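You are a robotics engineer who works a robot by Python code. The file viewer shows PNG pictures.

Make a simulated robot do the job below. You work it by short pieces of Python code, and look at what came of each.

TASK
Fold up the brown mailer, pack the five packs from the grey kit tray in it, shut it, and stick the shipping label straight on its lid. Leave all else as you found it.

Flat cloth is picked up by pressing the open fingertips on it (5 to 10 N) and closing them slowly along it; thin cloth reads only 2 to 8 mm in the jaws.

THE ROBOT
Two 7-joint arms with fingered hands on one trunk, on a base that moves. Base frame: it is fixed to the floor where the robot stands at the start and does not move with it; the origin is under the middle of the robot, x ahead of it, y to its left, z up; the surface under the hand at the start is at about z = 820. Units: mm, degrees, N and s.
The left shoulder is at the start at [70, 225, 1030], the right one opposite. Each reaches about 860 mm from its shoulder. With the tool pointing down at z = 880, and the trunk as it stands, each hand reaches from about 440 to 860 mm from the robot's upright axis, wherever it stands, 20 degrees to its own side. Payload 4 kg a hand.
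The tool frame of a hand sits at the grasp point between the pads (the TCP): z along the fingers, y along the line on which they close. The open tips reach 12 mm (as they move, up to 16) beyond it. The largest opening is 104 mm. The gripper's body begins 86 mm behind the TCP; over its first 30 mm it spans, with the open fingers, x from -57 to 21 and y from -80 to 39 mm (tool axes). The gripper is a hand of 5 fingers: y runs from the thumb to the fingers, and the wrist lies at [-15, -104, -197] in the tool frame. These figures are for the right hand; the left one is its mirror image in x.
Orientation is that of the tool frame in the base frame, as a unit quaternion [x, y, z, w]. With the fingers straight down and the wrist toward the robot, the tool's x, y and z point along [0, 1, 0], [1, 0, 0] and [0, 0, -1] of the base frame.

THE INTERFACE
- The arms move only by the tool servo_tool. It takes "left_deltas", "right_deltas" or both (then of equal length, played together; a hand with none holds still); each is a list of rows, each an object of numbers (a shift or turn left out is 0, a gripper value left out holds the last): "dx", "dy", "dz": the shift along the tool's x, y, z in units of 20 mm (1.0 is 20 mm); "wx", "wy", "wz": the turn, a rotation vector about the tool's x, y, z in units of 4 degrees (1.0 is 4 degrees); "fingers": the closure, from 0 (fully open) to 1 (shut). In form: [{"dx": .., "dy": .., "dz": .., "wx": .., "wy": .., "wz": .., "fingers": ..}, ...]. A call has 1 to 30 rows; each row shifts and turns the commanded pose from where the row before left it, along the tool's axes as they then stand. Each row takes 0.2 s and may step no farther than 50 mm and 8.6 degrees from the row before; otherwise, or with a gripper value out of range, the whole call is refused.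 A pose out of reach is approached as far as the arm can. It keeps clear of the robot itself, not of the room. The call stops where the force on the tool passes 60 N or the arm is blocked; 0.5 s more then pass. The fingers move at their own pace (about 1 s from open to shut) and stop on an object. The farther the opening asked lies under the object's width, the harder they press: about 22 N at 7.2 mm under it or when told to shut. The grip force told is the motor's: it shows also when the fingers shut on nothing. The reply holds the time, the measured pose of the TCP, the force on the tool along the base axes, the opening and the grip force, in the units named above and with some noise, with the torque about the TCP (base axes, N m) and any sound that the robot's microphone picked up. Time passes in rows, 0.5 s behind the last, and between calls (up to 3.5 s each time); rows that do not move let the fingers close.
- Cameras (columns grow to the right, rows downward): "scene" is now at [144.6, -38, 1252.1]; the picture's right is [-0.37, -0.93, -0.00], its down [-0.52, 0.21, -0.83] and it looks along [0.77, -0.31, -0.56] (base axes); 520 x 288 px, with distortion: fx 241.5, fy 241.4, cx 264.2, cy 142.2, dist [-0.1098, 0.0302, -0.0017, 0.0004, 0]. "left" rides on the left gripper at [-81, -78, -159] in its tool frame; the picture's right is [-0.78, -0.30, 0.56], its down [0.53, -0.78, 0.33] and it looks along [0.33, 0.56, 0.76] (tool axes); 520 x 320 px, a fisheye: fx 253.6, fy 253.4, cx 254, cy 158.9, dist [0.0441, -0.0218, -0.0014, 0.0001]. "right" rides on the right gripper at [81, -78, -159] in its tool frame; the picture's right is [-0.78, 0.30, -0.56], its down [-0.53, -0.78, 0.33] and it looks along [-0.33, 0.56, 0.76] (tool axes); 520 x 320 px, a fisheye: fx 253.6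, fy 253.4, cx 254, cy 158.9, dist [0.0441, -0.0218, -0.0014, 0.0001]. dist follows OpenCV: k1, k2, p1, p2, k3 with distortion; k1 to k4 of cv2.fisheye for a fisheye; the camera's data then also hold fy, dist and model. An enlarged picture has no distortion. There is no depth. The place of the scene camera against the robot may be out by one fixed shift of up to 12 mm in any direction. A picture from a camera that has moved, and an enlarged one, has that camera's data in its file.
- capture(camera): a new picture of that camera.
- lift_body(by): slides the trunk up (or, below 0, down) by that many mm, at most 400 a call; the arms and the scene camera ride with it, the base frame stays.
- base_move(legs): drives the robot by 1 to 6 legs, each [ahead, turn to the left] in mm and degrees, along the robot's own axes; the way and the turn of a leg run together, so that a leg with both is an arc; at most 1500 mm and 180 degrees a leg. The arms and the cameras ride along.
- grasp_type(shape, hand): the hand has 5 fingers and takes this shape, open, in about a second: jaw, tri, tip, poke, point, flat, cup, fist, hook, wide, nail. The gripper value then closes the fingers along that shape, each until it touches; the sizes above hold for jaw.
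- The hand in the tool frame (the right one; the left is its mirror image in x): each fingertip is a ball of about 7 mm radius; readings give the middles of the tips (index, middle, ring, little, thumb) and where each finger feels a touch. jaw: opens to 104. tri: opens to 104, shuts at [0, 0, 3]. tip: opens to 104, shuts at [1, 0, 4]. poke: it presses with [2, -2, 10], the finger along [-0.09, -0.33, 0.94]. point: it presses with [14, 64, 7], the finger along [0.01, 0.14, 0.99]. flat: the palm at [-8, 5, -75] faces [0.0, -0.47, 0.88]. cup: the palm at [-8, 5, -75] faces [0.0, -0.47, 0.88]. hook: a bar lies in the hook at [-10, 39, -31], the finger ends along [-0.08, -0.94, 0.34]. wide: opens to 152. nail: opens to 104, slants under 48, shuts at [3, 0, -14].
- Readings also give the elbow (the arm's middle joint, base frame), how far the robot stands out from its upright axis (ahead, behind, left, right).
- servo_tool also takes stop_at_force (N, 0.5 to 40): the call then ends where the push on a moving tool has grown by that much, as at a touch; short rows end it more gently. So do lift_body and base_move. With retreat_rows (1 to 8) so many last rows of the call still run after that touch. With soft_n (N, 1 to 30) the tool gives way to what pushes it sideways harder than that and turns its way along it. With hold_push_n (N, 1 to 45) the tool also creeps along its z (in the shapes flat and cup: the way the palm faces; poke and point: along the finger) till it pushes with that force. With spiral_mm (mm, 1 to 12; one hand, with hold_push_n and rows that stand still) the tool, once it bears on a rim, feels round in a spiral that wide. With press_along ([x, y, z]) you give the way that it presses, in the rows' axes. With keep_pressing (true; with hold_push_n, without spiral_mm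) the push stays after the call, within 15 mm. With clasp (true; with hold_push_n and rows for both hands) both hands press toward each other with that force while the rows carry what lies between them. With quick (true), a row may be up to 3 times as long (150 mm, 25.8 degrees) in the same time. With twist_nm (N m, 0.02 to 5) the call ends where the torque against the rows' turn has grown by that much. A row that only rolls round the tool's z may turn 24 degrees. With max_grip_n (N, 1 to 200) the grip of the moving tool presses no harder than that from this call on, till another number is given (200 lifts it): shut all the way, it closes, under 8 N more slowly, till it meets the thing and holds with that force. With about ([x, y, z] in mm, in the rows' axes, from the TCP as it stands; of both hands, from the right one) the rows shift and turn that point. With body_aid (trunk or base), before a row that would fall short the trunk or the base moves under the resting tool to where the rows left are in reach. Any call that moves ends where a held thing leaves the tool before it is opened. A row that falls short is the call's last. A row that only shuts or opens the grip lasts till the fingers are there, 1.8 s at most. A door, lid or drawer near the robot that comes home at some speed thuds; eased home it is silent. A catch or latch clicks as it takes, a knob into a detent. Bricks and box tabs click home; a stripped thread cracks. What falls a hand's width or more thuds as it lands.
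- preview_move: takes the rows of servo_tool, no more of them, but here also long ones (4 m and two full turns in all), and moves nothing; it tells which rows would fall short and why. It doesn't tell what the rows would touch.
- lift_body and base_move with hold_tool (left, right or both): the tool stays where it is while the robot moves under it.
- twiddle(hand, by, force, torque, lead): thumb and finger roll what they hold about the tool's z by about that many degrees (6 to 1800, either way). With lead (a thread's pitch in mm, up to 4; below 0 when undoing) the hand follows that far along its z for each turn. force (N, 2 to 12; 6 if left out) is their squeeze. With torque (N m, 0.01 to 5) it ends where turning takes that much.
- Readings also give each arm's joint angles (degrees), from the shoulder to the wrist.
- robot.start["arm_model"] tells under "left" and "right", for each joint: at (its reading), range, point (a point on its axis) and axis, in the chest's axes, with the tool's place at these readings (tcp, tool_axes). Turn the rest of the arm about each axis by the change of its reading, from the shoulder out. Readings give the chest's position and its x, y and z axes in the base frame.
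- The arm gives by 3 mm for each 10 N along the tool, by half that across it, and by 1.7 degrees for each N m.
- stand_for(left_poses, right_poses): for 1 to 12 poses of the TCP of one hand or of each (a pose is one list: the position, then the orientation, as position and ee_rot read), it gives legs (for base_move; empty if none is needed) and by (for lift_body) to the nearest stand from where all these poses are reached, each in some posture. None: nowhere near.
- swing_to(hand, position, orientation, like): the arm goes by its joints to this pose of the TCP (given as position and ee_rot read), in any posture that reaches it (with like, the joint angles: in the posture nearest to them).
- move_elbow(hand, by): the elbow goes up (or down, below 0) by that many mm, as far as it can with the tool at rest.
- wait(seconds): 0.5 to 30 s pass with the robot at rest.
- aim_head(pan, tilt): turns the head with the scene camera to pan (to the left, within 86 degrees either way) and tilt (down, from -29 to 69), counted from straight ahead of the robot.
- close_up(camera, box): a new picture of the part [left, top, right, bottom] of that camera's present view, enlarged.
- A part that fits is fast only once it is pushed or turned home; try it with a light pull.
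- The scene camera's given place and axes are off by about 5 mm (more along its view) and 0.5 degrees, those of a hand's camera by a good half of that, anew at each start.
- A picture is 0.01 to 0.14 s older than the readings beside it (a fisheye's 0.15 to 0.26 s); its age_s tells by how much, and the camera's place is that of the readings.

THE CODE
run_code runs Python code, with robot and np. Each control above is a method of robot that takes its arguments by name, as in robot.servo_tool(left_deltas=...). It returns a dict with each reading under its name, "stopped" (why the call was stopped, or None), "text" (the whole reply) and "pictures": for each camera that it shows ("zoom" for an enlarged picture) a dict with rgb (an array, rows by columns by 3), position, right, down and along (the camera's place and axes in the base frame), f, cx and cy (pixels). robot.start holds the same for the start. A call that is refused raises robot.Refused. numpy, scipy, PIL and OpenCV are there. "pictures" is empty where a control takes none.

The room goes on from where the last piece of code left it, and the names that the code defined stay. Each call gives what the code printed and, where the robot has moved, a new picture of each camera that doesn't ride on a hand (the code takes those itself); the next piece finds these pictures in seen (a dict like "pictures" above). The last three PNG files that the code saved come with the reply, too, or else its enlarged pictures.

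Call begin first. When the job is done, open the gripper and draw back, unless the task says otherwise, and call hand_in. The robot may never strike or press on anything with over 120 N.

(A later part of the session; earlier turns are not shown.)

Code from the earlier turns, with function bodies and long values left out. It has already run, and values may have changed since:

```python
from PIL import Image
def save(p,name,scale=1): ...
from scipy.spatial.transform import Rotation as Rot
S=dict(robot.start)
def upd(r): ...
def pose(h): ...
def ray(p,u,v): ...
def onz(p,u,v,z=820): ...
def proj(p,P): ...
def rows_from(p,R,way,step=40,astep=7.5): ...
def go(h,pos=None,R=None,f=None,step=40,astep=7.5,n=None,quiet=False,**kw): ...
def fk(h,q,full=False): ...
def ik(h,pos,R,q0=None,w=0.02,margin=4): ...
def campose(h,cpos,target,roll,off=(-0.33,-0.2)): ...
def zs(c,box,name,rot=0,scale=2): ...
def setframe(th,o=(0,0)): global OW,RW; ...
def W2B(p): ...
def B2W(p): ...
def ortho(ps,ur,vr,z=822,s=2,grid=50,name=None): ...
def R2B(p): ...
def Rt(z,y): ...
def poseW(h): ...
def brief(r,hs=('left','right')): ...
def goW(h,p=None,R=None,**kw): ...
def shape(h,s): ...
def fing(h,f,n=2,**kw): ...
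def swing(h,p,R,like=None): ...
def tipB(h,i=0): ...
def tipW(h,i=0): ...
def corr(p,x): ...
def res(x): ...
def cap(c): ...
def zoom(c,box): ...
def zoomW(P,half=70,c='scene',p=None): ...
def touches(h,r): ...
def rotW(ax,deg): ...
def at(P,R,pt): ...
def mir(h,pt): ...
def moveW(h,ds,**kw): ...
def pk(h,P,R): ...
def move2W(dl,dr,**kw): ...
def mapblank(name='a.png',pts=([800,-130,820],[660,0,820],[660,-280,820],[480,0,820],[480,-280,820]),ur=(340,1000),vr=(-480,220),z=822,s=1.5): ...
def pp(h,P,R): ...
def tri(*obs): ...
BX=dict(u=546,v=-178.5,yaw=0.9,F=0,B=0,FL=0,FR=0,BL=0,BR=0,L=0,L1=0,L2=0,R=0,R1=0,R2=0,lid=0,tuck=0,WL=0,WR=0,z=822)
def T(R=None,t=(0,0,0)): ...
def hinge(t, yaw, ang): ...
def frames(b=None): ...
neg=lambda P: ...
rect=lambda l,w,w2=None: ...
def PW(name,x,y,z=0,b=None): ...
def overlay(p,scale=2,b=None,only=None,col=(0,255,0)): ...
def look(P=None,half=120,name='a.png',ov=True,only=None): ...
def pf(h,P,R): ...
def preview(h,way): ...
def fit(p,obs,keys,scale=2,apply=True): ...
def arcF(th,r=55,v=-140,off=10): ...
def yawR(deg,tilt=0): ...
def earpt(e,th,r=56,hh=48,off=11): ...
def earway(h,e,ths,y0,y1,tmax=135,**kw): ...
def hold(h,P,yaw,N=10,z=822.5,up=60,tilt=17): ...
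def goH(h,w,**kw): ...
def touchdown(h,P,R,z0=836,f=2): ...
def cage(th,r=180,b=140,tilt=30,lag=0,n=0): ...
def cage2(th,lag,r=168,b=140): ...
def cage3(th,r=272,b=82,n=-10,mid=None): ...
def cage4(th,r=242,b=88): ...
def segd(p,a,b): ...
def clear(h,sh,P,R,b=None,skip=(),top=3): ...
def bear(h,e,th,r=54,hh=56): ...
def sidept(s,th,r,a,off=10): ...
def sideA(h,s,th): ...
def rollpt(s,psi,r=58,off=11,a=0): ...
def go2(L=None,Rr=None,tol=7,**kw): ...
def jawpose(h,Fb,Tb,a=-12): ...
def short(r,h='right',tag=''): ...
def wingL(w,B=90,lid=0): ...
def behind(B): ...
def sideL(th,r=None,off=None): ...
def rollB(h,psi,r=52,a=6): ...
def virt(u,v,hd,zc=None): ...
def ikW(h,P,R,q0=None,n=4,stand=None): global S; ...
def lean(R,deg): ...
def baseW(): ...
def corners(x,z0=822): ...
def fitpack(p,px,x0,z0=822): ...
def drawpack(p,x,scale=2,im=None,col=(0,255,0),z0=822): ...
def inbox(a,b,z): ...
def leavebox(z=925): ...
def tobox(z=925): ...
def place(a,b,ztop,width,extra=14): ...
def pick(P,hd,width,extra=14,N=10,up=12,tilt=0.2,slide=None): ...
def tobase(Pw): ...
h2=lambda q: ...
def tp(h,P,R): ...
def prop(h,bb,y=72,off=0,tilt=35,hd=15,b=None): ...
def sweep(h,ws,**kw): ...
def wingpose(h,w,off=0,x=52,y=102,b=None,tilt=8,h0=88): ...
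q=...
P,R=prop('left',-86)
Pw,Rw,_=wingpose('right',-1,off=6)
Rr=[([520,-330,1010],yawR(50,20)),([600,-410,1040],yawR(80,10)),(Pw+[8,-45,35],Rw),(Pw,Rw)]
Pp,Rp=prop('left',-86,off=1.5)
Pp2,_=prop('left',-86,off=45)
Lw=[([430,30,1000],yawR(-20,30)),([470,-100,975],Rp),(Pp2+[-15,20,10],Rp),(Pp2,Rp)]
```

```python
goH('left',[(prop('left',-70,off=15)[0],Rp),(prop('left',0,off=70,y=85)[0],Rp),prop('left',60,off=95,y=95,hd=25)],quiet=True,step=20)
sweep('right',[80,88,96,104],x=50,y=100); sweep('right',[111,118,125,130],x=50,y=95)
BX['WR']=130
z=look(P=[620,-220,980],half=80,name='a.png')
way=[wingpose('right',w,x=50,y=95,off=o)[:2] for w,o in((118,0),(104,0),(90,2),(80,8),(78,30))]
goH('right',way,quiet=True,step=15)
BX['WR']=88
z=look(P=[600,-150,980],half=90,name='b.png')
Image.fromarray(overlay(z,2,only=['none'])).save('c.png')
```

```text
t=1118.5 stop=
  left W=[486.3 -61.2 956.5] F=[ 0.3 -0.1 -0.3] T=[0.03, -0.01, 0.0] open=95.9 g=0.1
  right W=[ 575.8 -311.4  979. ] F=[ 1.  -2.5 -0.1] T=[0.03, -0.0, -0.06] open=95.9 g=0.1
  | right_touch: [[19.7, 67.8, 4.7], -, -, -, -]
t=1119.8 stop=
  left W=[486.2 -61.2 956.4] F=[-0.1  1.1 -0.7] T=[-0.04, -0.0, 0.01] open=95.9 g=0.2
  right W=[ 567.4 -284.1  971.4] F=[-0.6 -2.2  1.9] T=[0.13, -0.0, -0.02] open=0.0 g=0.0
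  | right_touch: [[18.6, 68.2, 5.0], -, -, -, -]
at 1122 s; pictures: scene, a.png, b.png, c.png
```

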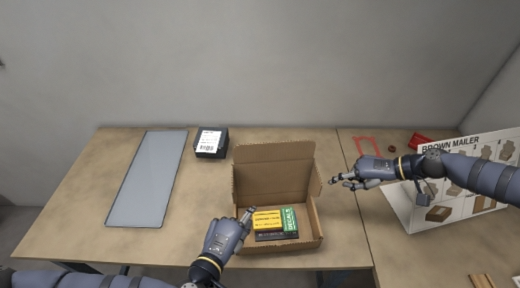

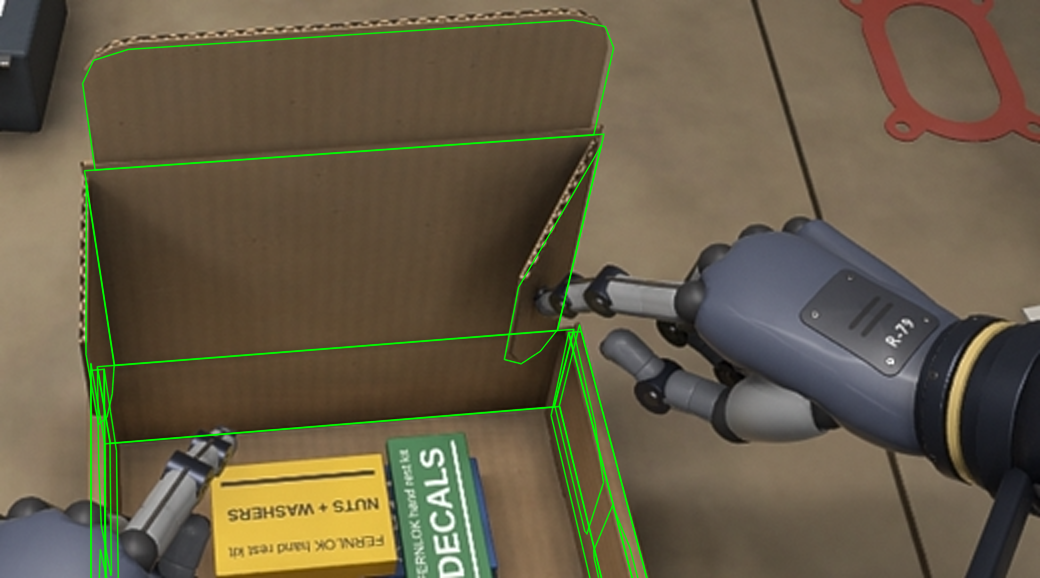

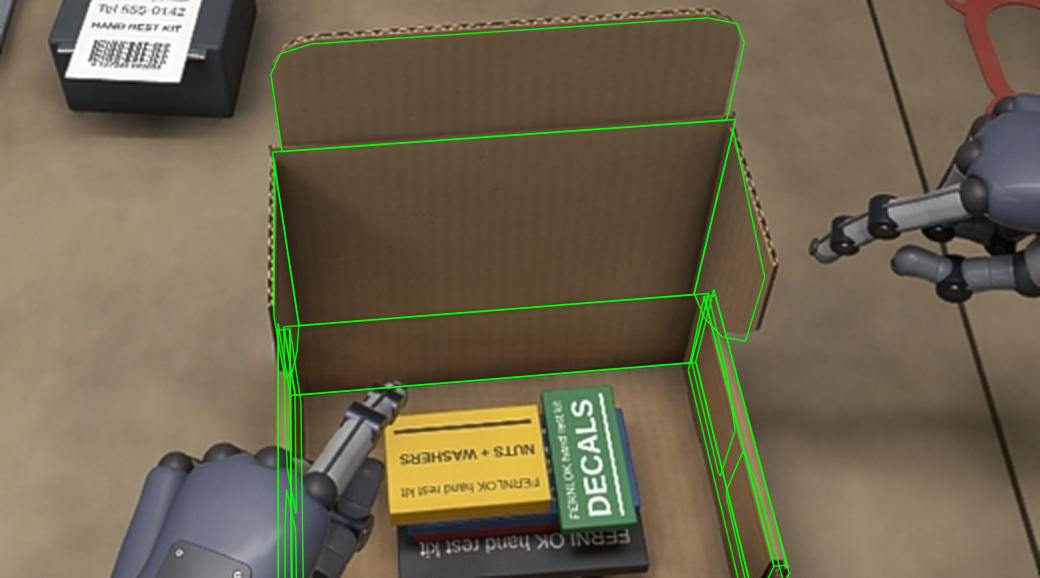

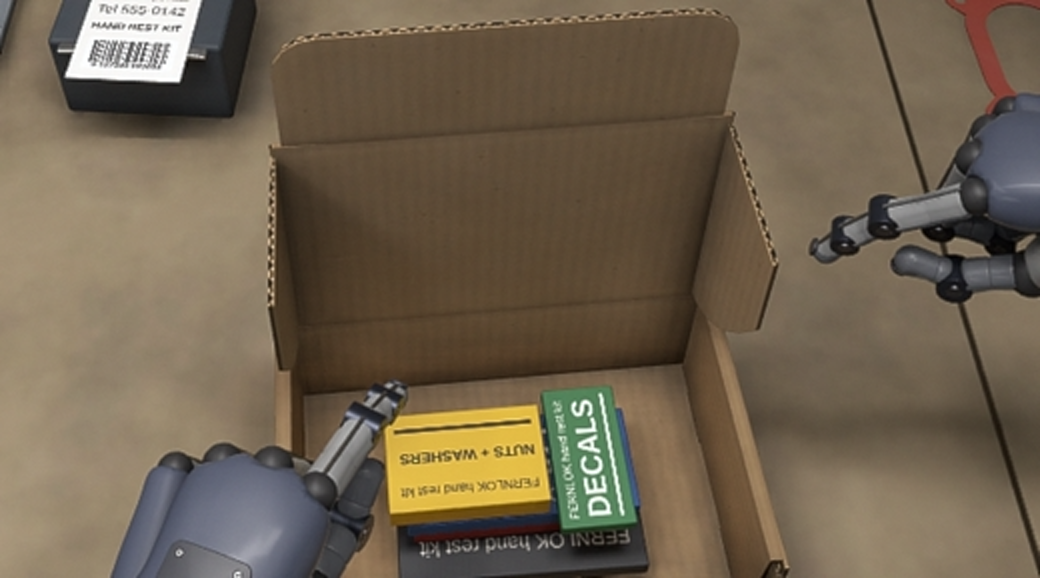

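```python
way=[wingpose('right',w,x=50,y=95,off=o)[:2] for w,o in((80,6),(90,0),(104,0),(118,0))]
goH('right',way,quiet=True,step=15)
sweep('right',[125,132,139],x=50,y=95)
way=[wingpose('right',w,x=50,y=95,off=o)[:2] for w,o in((122,0),(106,0),(92,2),(84,8),(80,30))]
goH('right',way,quiet=True,step=15)
z=look(P=[600,-150,980],half=90,name='b.png')
Image.fromarray(overlay(z,2,only=['none'])).save('c.png')
```

```text
t=1125.4 stop=
  left W=[485.8 -60.2 957.1] F=[-0.9 -0.4 -0.5] T=[0.0, 0.02, -0.01] open=95.9 g=0.0
  right W=[ 566.4 -272.4  968.8] F=[-0.1 -1.7 -0.5] T=[0.03, -0.03, -0.07] open=0.0 g=0.2
  | right_touch: [[18.7, 68.3, 5.0], -, -, -, -]
at 1128 s; pictures: scene, b.png, c.png
```

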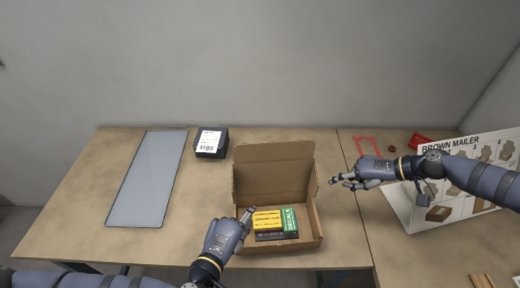

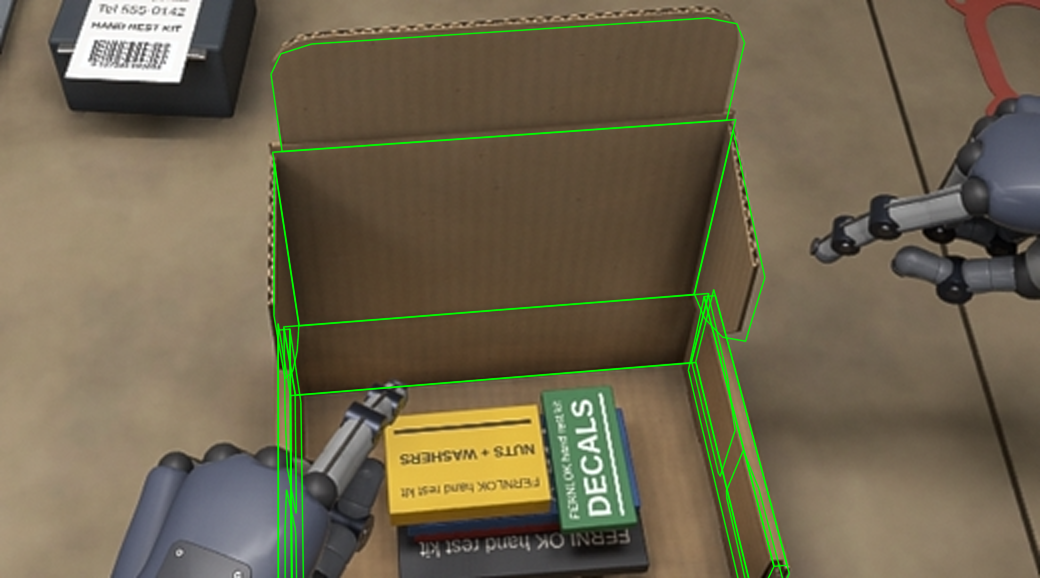

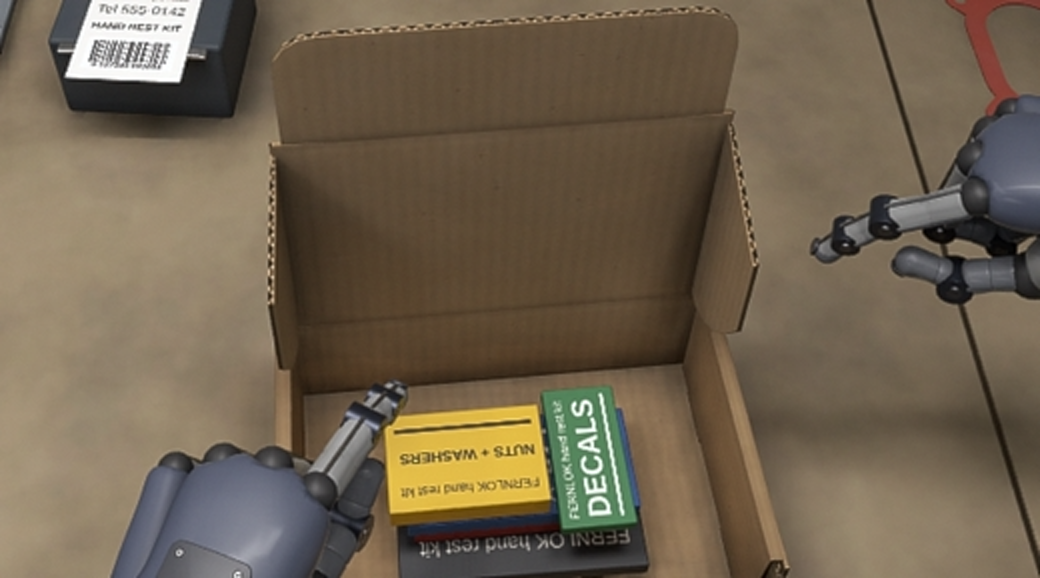

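```python
BX.update(WR=91,WL=86.5,lid=-1)
Pl,Rl,_=wingpose('left',84,x=50,y=95,off=25,tilt=10,h0=80)
P0,R0=poseW('left')
goH('left',[(P0+[-20,70,25],yawR(-30,28)),(Pl+[-30,15,10],Rl),(Pl,Rl)],quiet=True,step=25)
kw=dict(x=50,y=95,tilt=10,h0=80)
goH('left',[wingpose('left',w,off=o,**kw)[:2] for w,o in((86,4),(96,0),(108,0),(120,0))],quiet=True,step=15)
sweep('left',[126,131,135],**kw)
goH('left',[wingpose('left',w,off=o,**kw)[:2] for w,o in((122,0),(106,0),(92,2),(84,8),(80,30))],quiet=True,step=15)
BX['WL']=90
z=look(P=[600,-150,980],half=90,name='b.png')
def tuckpose(t,off=0,x=52,y=-35,b=None):
    b=dict(b or BX); b['tuck']=t
    P=PW('tuck',x,y,-9.5-off,b=b); R=yawR(b['yaw']+80-0.4*max(0,t-20),3+0.2*max(0,t-10))
    return tp('right',P,R),R,b
q=None
for t in (0,20,45,70,90,105):
    P,R,b=tuckpose(t); k=ikW('right',P,R,q0=q,n=1); q=k[0]; print(t,P,clear('right','point',P,R,b),k,'wrist',P+R.apply([-15,-104,-197]))
P,R=prop('left',15,y=130,tilt=68,hd=20); print(' prop',P,clear('left','point',P,R,dict(BX,tuck=80),top=5),ikW('left',P,R,n=1))
```

```text
t=1133.6 stop=
  left W=[537.3 -30.9 970.1] F=[-0.7  2.4 -0.6] T=[-0.04, 0.01, 0.08] open=95.9 g=0.1
  right W=[ 600.4 -364.3  978.1] F=[-0.5 -0.7  0. ] T=[-0.04, -0.01, 0.01] open=96.1 g=0.1
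  | left_touch: [[-19.2, 67.9, 4.9], -, -, -, -]
0 [ 658.9 -239.3 1102.7] [(-6.9, 'thip', 'tuck'), (-5.4, 'th', 'tuck'), (-3.4, 'dip1', 'tuck')] (array([ 82.,  47., -89.,  84., 116., -57., -54.]), 0.0, 0.0, 48) wrist [ 665.3 -354.3 1294. ]
20 [ 640.6 -241.  1100.8] [(-8.2, 'thip', 'tuck'), (-2.5, 'th', 'tuck'), (1.4, 'dip1', 'tuck')] (array([ 81.,  51., -89.,  89., 117., -55., -54.]), 0.0, 0.0, 47) wrist [ 646.5 -362.5 1287.9]
45 [ 608.5 -242.8 1086.8] [(-5.6, 'thip', 'tuck'), (2.2, 'th', 'tuck'), (4.8, 'dip1', 'tuck')] (array([ 78.,  59., -91., 102., 112., -40., -43.]), 0.0, 0.0, 42) wrist [ 589.3 -378.9 1262.8]
70 [ 582.4 -241.9 1064.8] [(1.9, 'thip', 'tuck'), (7.2, 'dip2', 'tuck'), (7.4, 'dip1', 'tuck')] (array([ 74.,  65., -95., 112.,  97., -25., -26.]), 0.0, 0.0, 32) wrist [ 533.8 -386.1 1228.1]
90 [ 568.3 -239.  1043.4] [(9.3, 'dip1', 'tuck'), (9.6, 'dip2', 'tuck'), (10.2, 'thip', 'tuck')] (array([ 60.,  67., -86., 118.,  67., -18.,   1.]), 0.0, 0.0, 26) wrist [ 494.1 -384.3 1195.8]
105 [ 562.3 -235.6 1026.5] [(10.6, 'dip1', 'tuck'), (15.3, 'dip2', 'tuck'), (16.5, 'pip3', 'tuck')] (array([ 41.,  66., -70., 120.,  42., -19.,  21.]), 0.0, 0.0, 24) wrist [ 468.6 -378.5 1170.2]
 prop [ 608.2 -108.7  971. ] [(4.0, 'mcp4', 'WL'), (12.8, 'palm2', 'WL'), (13.6, 'pip4', 'WL'), (14.4, 'dip1', 'lid'), (16.7, 'mcp3', 'WL')] (array([  47.,   17., -112.,   81.,  -70.,  -81.,  129.]), 0.0, 0.0, 34)
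at 1136 s; pictures: scene, b.png
```

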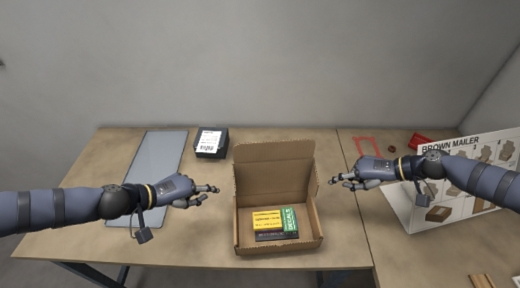

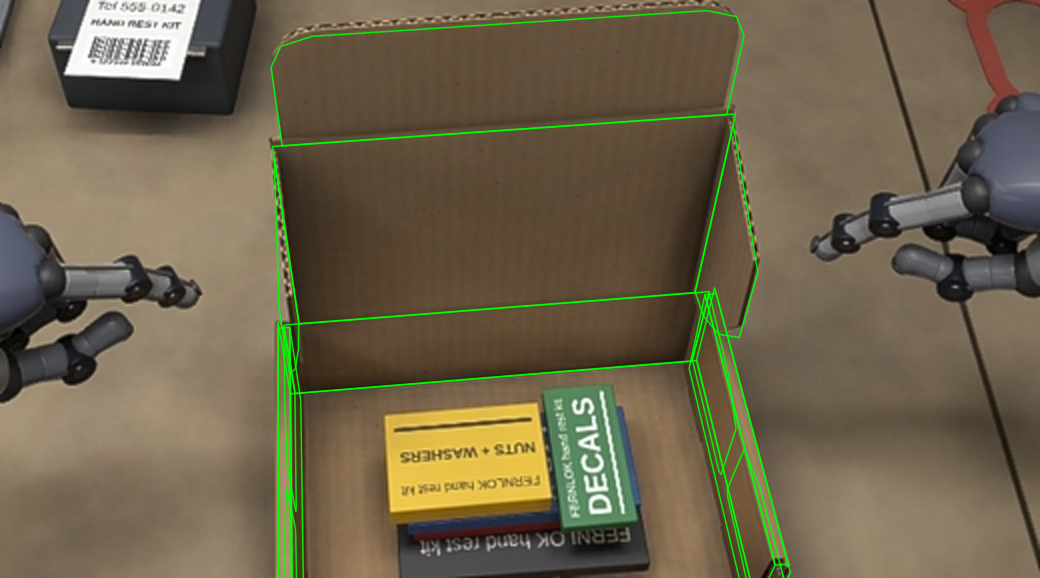

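```python
BX.update(WL=92,lid=-1.5)
def tuckpose(t,off=0,x=52,y=-86,b=None):
    b=dict(b or BX); b['tuck']=t
    P=PW('tuck',x,y,-9.5-off,b=b); R=yawR(b['yaw']+88-0.45*max(0,t-20),8+0.15*max(0,t-10))
    return tp('right',P,R),R,b
q=None
for t in (0,20,45,70,90,105):
    P,R,b=tuckpose(t); k=ikW('right',P,R,q0=q,n=1); q=k[0]; print(t,P,clear('right','point',P,R,b),k,'wrist',P+R.apply([-15,-104,-197]))
Pp,Rp=prop('left',-55,y=130,tilt=66,hd=20,off=1); print(' prop',Pp,clear('left','point',Pp,Rp,dict(BX,tuck=80),top=5),ikW('left',Pp,Rp,n=1))
Pp2=prop('left',-55,y=130,tilt=66,hd=20,off=100)[0]
Pt,Rt_,_=tuckpose(0,off=7)
Lw=[([470,60,1000],yawR(-40,35)),([450,-60,985],yawR(-20,55)),(Pp2,Rp)]
Rr=[([620,-390,1040],yawR(75,12)),(Pt+[0,-70,25],Rt_),(Pt,Rt_)]
preview('left',Lw+[(Pp,Rp)]); preview('right',Rr)
def pathclear(h,way,b=None,n=8,skip=()):
    P0,R0=poseW(h); out=[]
    for w in way:
        rv=(R0.inv()*w[1]).as_rotvec()
        out.append(min(clear(h,'point',P0+(np.array(w[0])-P0)*s,R0*Rot.from_rotvec(rv*s),b,skip=skip)[0] for s in np.linspace(0,1,n)))
        P0,R0=np.array(w[0],float),w[1]
    print(h,out)
pathclear('left',Lw+[(Pp,Rp)]); pathclear('right',Rr)
```

```text
0 [ 674.5 -287.5 1097.1] [(-2.3, 'dip1', 'tuck'), (8.1, 'th', 'tuck'), (10.2, 'pip1', 'tuck')] (array([ 78.,  48., -84.,  72., 127., -68., -75.]), 0.0, 0.0, 37) wrist [ 697.9 -416.7 1277.7]
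20 [ 656.3 -289.1 1095.9] [(2.2, 'dip1', 'tuck'), (10.6, 'th', 'tuck'), (15.4, 'pip1', 'tuck')] (array([ 77.,  51., -84.,  77., 128., -66., -75.]), 0.0, 0.0, 36) wrist [ 679.9 -422.9 1273. ]
45 [ 622.9 -292.5 1083.6] [(5.0, 'dip1', 'tuck'), (11.8, 'th', 'tuck'), (19.8, 'pip1', 'tuck')] (array([ 73.,  61., -85.,  92., 127., -50., -67.]), 0.0, 0.0, 37) wrist [ 618.5 -439.6 1251.5]
70 [ 595.2 -292.8 1063. ] [(7.2, 'dip1', 'tuck'), (13.9, 'th', 'tuck'), (23.5, 'thip', 'tuck')] (array([ 68.,  69., -88., 104., 124., -33., -60.]), 0.0, 0.0, 40) wrist [ 558.7 -446.3 1221. ]
90 [ 579.5 -290.7 1042.8] [(9.0, 'dip1', 'tuck'), (17.2, 'th', 'tuck'), (24.3, 'thip', 'tuck')] (array([ 66.,  72., -92., 110., 119., -18., -53.]), 0.0, 0.0, 34) wrist [ 515.8 -443.7 1192.4]
105 [ 572.4 -287.7 1026.7] [(10.3, 'dip1', 'tuck'), (20.8, 'th', 'tuck'), (26.5, 'thip', 'tuck')] (array([  74.,   73., -107.,  114.,  112.,   -4.,  -43.]), 0.0, 0.0, 30) wrist [ 487.8 -437.  1169.7]
 prop [ 613.3 -177.8  971.9] [(15.4, 'dip1', 'lid'), (21.2, 'dip1', 'tuck'), (23.4, 'pip1', 'tuck'), (27.5, 'mcp2', 'tuck'), (27.8, 'prox1', 'tuck')] (array([  46.,    7., -111.,   75.,  -64.,  -79.,  125.]), 0.0, 0.0, 30)
every row is in reach
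left fingertips at the last pose, as now bent (base frame): [[543.0, -384.0, 1029.0], [486.0, -322.0, 989.0], [489.0, -305.0, 989.0], [492.0, -293.0, 990.0], [509.0, -367.0, 1011.0]]
every row is in reach
right fingertips at the last pose, as now bent (base frame): [[562.0, -418.0, 1105.0], [564.0, -498.0, 1153.0], [579.0, -506.0, 1158.0], [590.0, -509.0, 1162.0], [548.0, -451.0, 1127.0]]
left [(48.1, 'dip1', 'WL'), (73.5, 'dip1', 'WL'), (61.1, 'thmcp', 'F'), (15.4, 'dip1', 'lid')]
right [(46.4, 'dip1', 'WR'), (56.1, 'dip1', 'tuck'), (4.3, 'dip1', 'tuck')]
at 1136 s; pictures: scene
```

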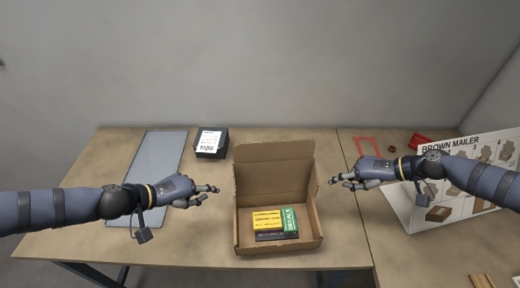

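```python
r=go2(Lw,Rr,step=30,astep=7)
r=goH('left',[(prop('left',-55,y=130,tilt=66,hd=20,off=15)[0],Rp)],step=25,quiet=True)
r=goH('left',[(Pp,Rp)],step=5,stop_at_force=1.2); print(tipW('right'),tipW('left'),B2W(S['right_elbow']))
z=look(P=[620,-200,1020],half=90,name='a.png')
```

```text
t=1139.5 stop=
  left W=[ 513.4 -188.2  976.9] F=[-0.1  1.  -0.7] T=[0.0, 0.02, -0.01] open=0.0 g=0.0
  right W=[ 680.7 -286.5 1097.5] F=[-0.3  0.3  0.2] T=[0.0, -0.01, 0.0] open=96.1 g=0.1
t=1141.8 stop=
  left W=[ 612.7 -177.   973.4] F=[ 0.3  0.1 -0.3] T=[-0.01, -0.01, 0.0] open=0.0 g=0.1
[ 664.2 -224.3 1105.7] [ 634.7 -196.2 1031.1] [ 424.2 -545.6 1305.2]
at 1142 s; pictures: scene, a.png
```

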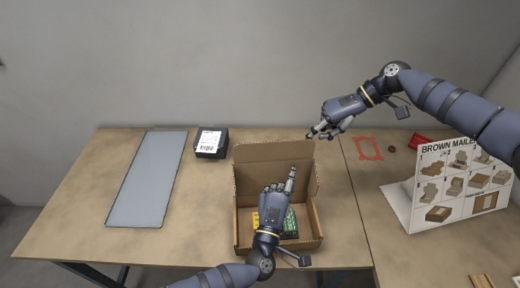

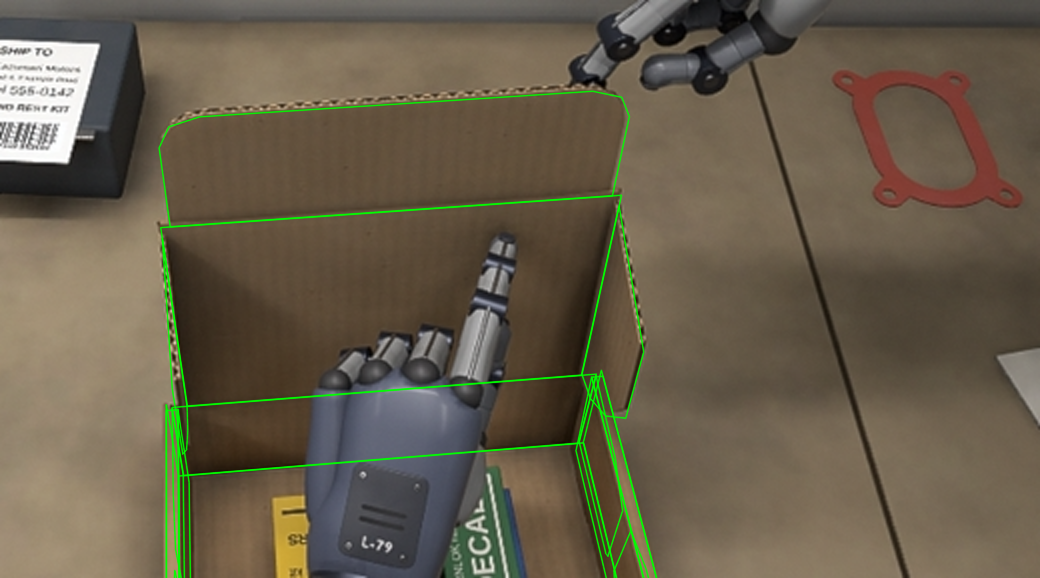

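```python
BX['lid']=-0.3
def tsweep(ts,**kw):
    r=goH('right',[tuckpose(t,**kw)[:2] for t in ts],quiet=True,step=10,astep=6); brief(r); return r
tsweep([-3,3,9,15,21,27,33]); tsweep([40,47,54,61,68,75])
BX['tuck']=75
z=look(P=[600,-170,1000],half=90,name='a.png')
```

```text
t=1143.7 stop=
  left W=[ 608.2 -179.   972.6] F=[-6.  -0.5 -1.7] T=[0.01, -0.38, -0.15] open=0.0 g=0.0
  right W=[ 634.9 -294.  1090.8] F=[4.2 0.2 0.5] T=[0.07, 0.0, -0.27] open=0.0 g=0.1
  | left_touch: [[-12.0, 68.0, 5.6], -, -, -, -]
  | right_touch: [[18.3, 65.3, 2.6], -, -, -, -]
t=1145.6 stop=
  left W=[ 608.3 -178.9  971.2] F=[-6.7 -1.  -1.8] T=[0.12, -0.34, -0.15] open=95.8 g=0.1
  right W=[ 587.9 -292.6 1059.9] F=[ 3.8 -0.8  3.4] T=[0.25, 0.02, -0.26] open=0.0 g=0.0
  | left_touch: [[-11.5, 69.3, 5.7], -, -, -, -]
  | right_touch: [[16.1, 62.8, 2.9], -, -, -, -]
at 1146 s; pictures: scene, a.png
```

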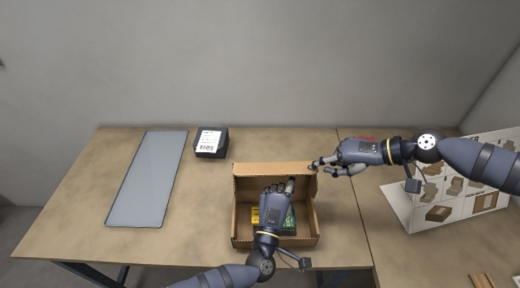

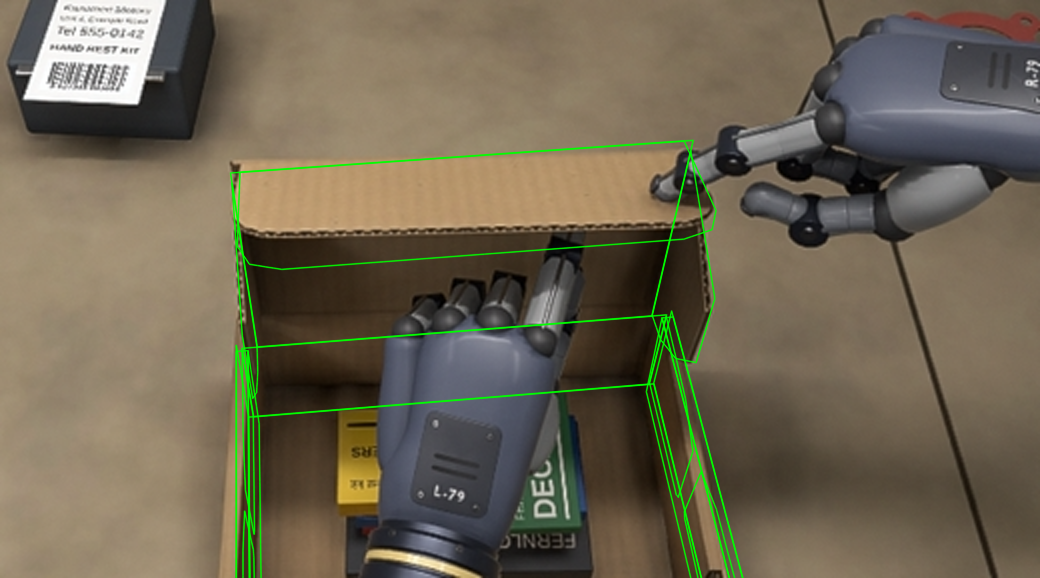

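```python
z=look(P=[570,-150,940],half=100,name='a.png',ov=False)
Image.fromarray(overlay(z,2)).save('b.png')
```

```text
at 1146 s; pictures: a.png, b.png
```

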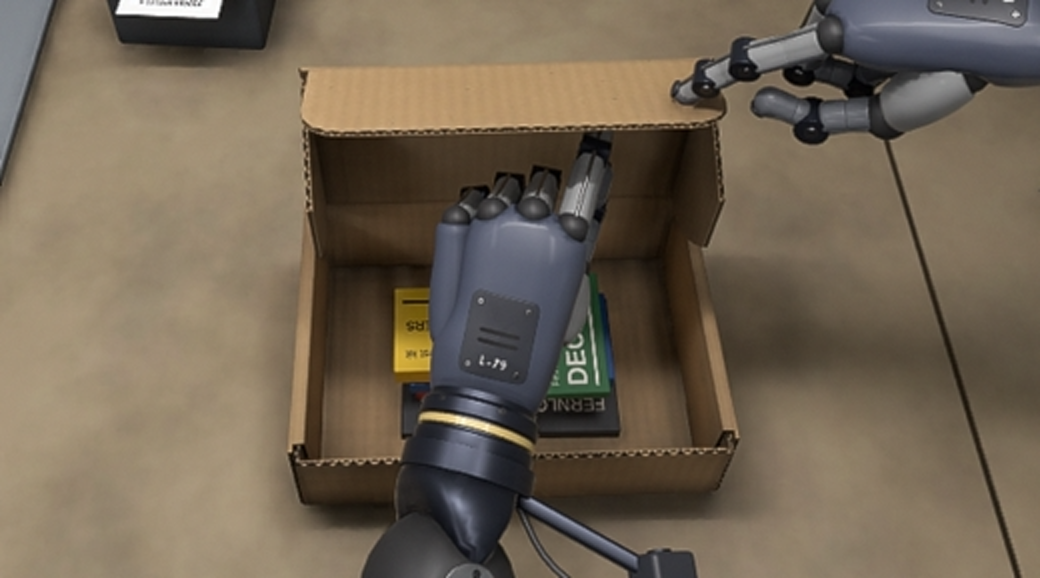

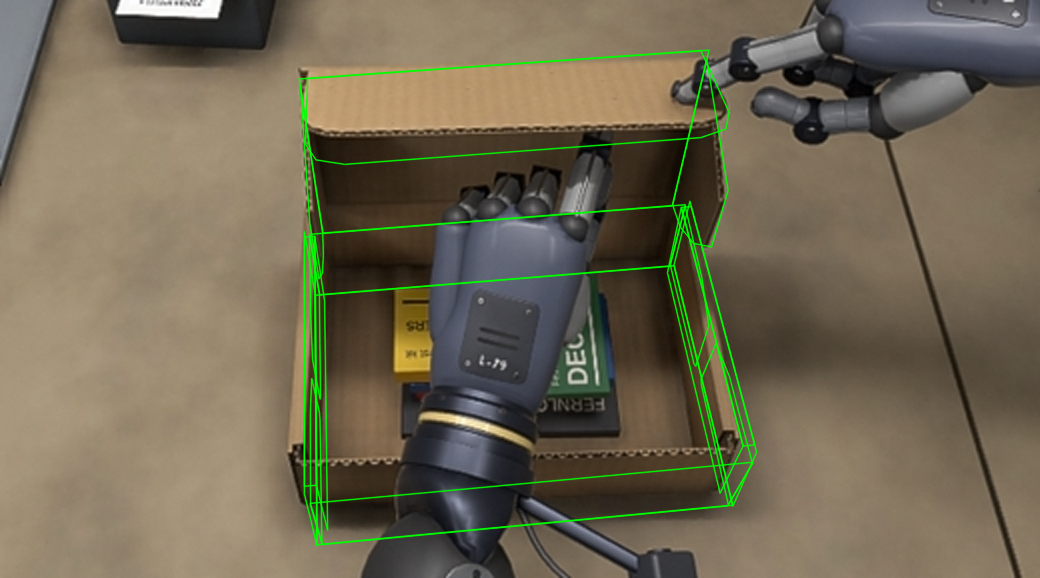

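```python
fit(z,[('base',-80.5,123.5,301,503),('base',-80.5,-123.5,718,490),('F',78,120.5,735,449),('F',78,-120.5,297,462),('L',79,81,290,446),('R',79,-81,739,438),('lid',155,112,300,72),('tuck',73,88,335,134),('tuck',73,-88,700,124),('WR',69,122,723,200),('WR',69,65,706,246)],['u','v','yaw','F','lid','tuck','WR'])
Image.fromarray(overlay(z,2)).save('b.png')
f=frames(); 
for h,k in(('right','tuck'),('left','lid')): print(h,np.linalg.solve(f[k],np.r_[tipW(h),1])[:3])
```

```text
{'u': 573.4, 'v': -145.4, 'yaw': 2.3, 'F': 84.8, 'lid': 5.7, 'tuck': 58.8, 'WR': 89.8} res [ 3.2 -0.4 -2.2 -0.5 -0.4 -0.3 -1.3  0.3  0.7  3.4 -1.  -2.4  1.4 -2.7  1.7 -0.5 -2.2  0.3  0.5  2.  -0.4  2. ]
right [ 50.6 -86.3  -6.4]
left [130.3 -55.7  12.4]
at 1146 s; pictures: b.png
```

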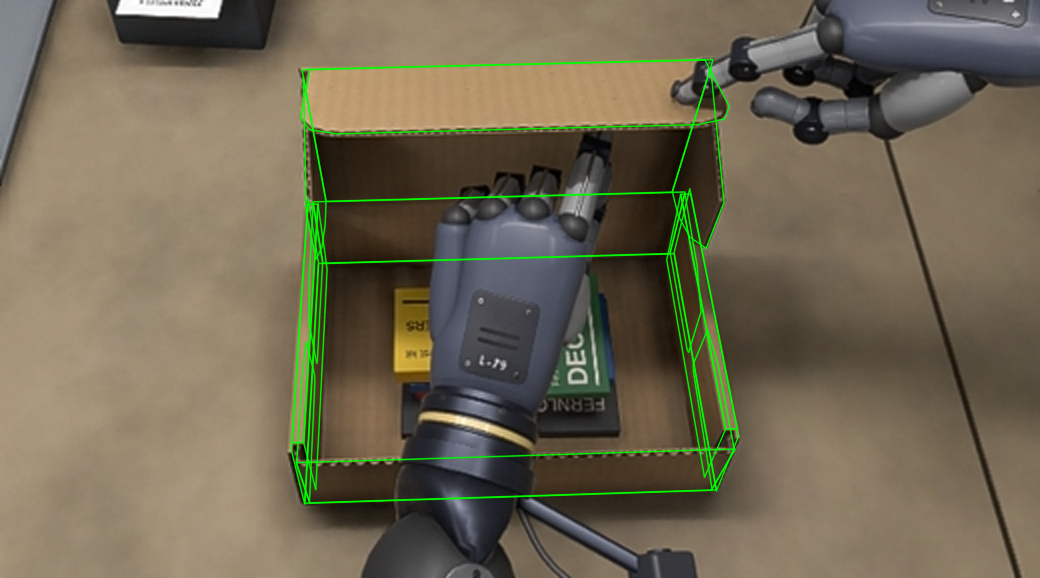

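```python
BX.update(lid=7.3,tuck=59)
Rn=poseW('right')[1]
def tuckpose2(t,x,y=-86,off=0,R=None,b=None):
    b=dict(b or BX); b['tuck']=t
    return tp('right',PW('tuck',x,y,-9.5-off,b=b),R),R,b
way=[tuckpose2(t,x,R=Rn,off=-1)[:2] for t,x in((65,50.5),(72,50),(78,49.5),(84,49))]
r=goH('right',way,quiet=True,step=8); brief(r)
BX['tuck']=84
z=look(P=[570,-150,940],half=100,name='a.png')
```

```text
t=1147.4 stop=
  left W=[ 609.9 -178.2  971.2] F=[-3.5 -1.  -1.2] T=[0.1, -0.22, -0.12] open=0.2 g=0.0
  right W=[ 576.2 -292.  1037.9] F=[1.2 0.7 4.3] T=[0.22, 0.02, -0.11] open=96.0 g=0.1
  | left_touch: [[-9.9, 69.9, 4.9], -, -, -, -]
  | right_touch: [[14.2, 61.0, 5.6], -, -, -, -]
at 1147 s; pictures: scene, a.png
```

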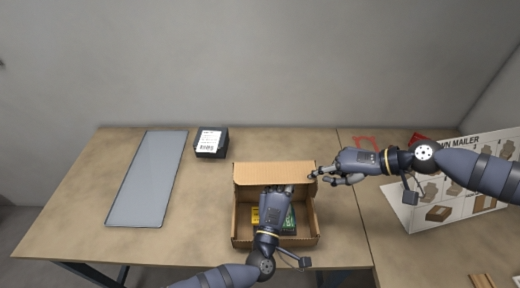

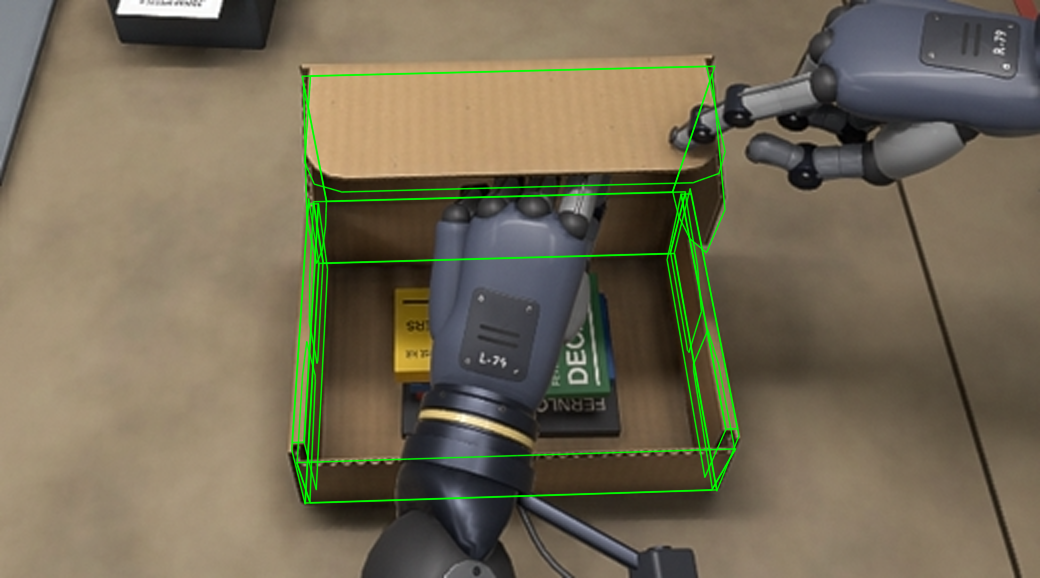

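```python
P0,R0=poseW('left')
r=goH('left',[(P0+[-12,0,-8],R0),(P0+[-60,5,-12],R0),(P0+[-120,30,0],R0),(P0+[-135,140,15],yawR(-25,50))],quiet=True,step=20); brief(r)
BX['lid']=6
way=[tuckpose2(t,x,R=Rn,off=-1)[:2] for t,x in((90,50),(95,50),(99,50))]
r=goH('right',way,quiet=True,step=8); brief(r)
BX['tuck']=98
z=look(P=[570,-150,940],half=100,name='a.png')
p=cap('left'); Image.fromarray(overlay(p,2)).save('b.png')
```

```text
t=1151.3 stop=
  left W=[477.3 -37.4 987.7] F=[-0.  -0.9 -0.9] T=[0.0, -0.01, 0.02] open=0.2 g=0.0
  right W=[ 575.4 -292.7 1037.2] F=[-1.1 -0.1  2. ] T=[0.15, -0.04, 0.03] open=0.0 g=0.1
  | right_touch: [[13.1, 60.6, 6.0], -, -, -, -]
t=1152.3 stop=
  left W=[477.4 -37.5 987.8] F=[-0.4  0.1 -0.7] T=[-0.04, 0.03, -0.01] open=0.2 g=0.1
  right W=[ 580.2 -290.2 1031.5] F=[-0.4 -1.4  2.6] T=[0.16, -0.02, 0.07] open=96.1 g=0.0
  | right_touch: [[12.4, 59.5, 4.5], -, -, -, -]
at 1152 s; pictures: scene, a.png, b.png
```

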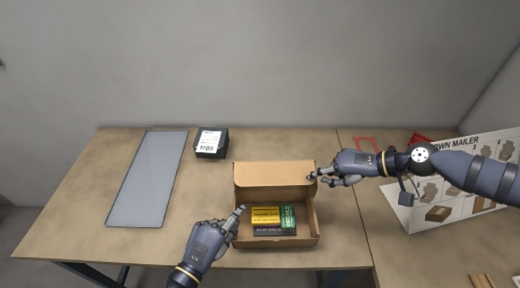

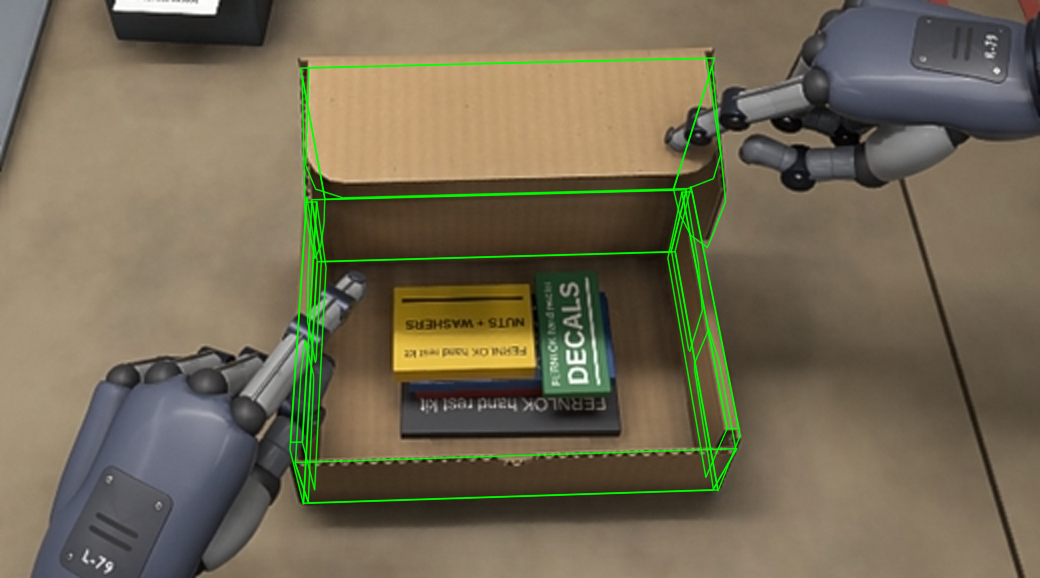

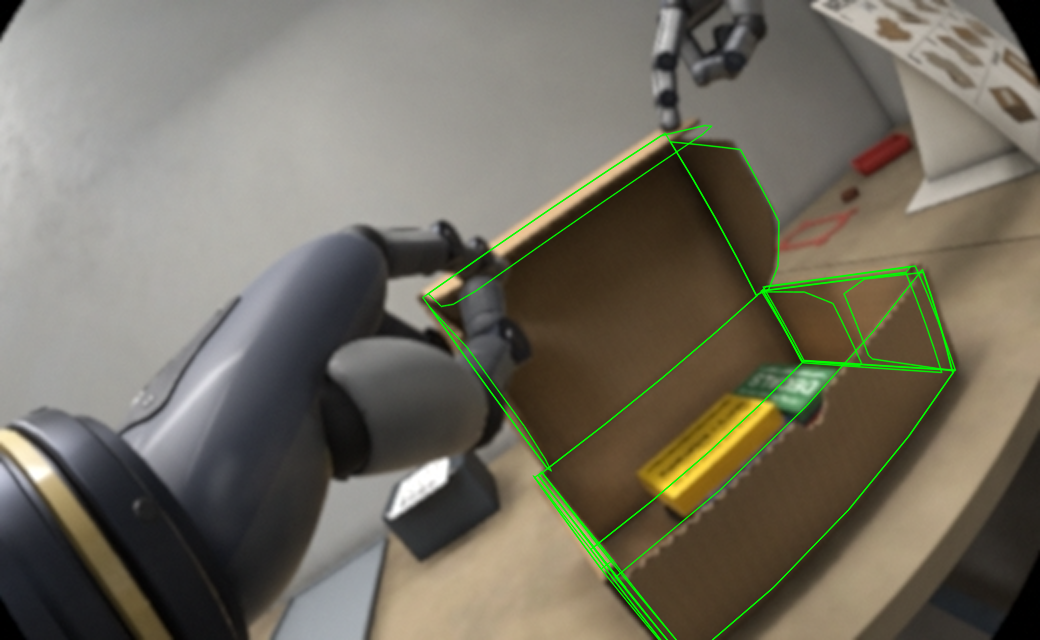

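```python
P0,R0=poseW('right')
r=goH('right',[(P0+[-3,0,12],R0),(P0+[0,0,28],R0),(P0+[5,0,45],R0),(P0+[0,-40,70],R0)],quiet=True,step=12)
BX.update(tuck=62,lid=3)
z=look(P=[570,-150,940],half=100,name='a.png',ov=False)
Image.fromarray(overlay(z,2)).save('b.png')
p=cap('left'); Image.fromarray(overlay(p,2)).save('c.png')
```

```text
at 1155 s; pictures: scene, a.png, b.png, c.png
```

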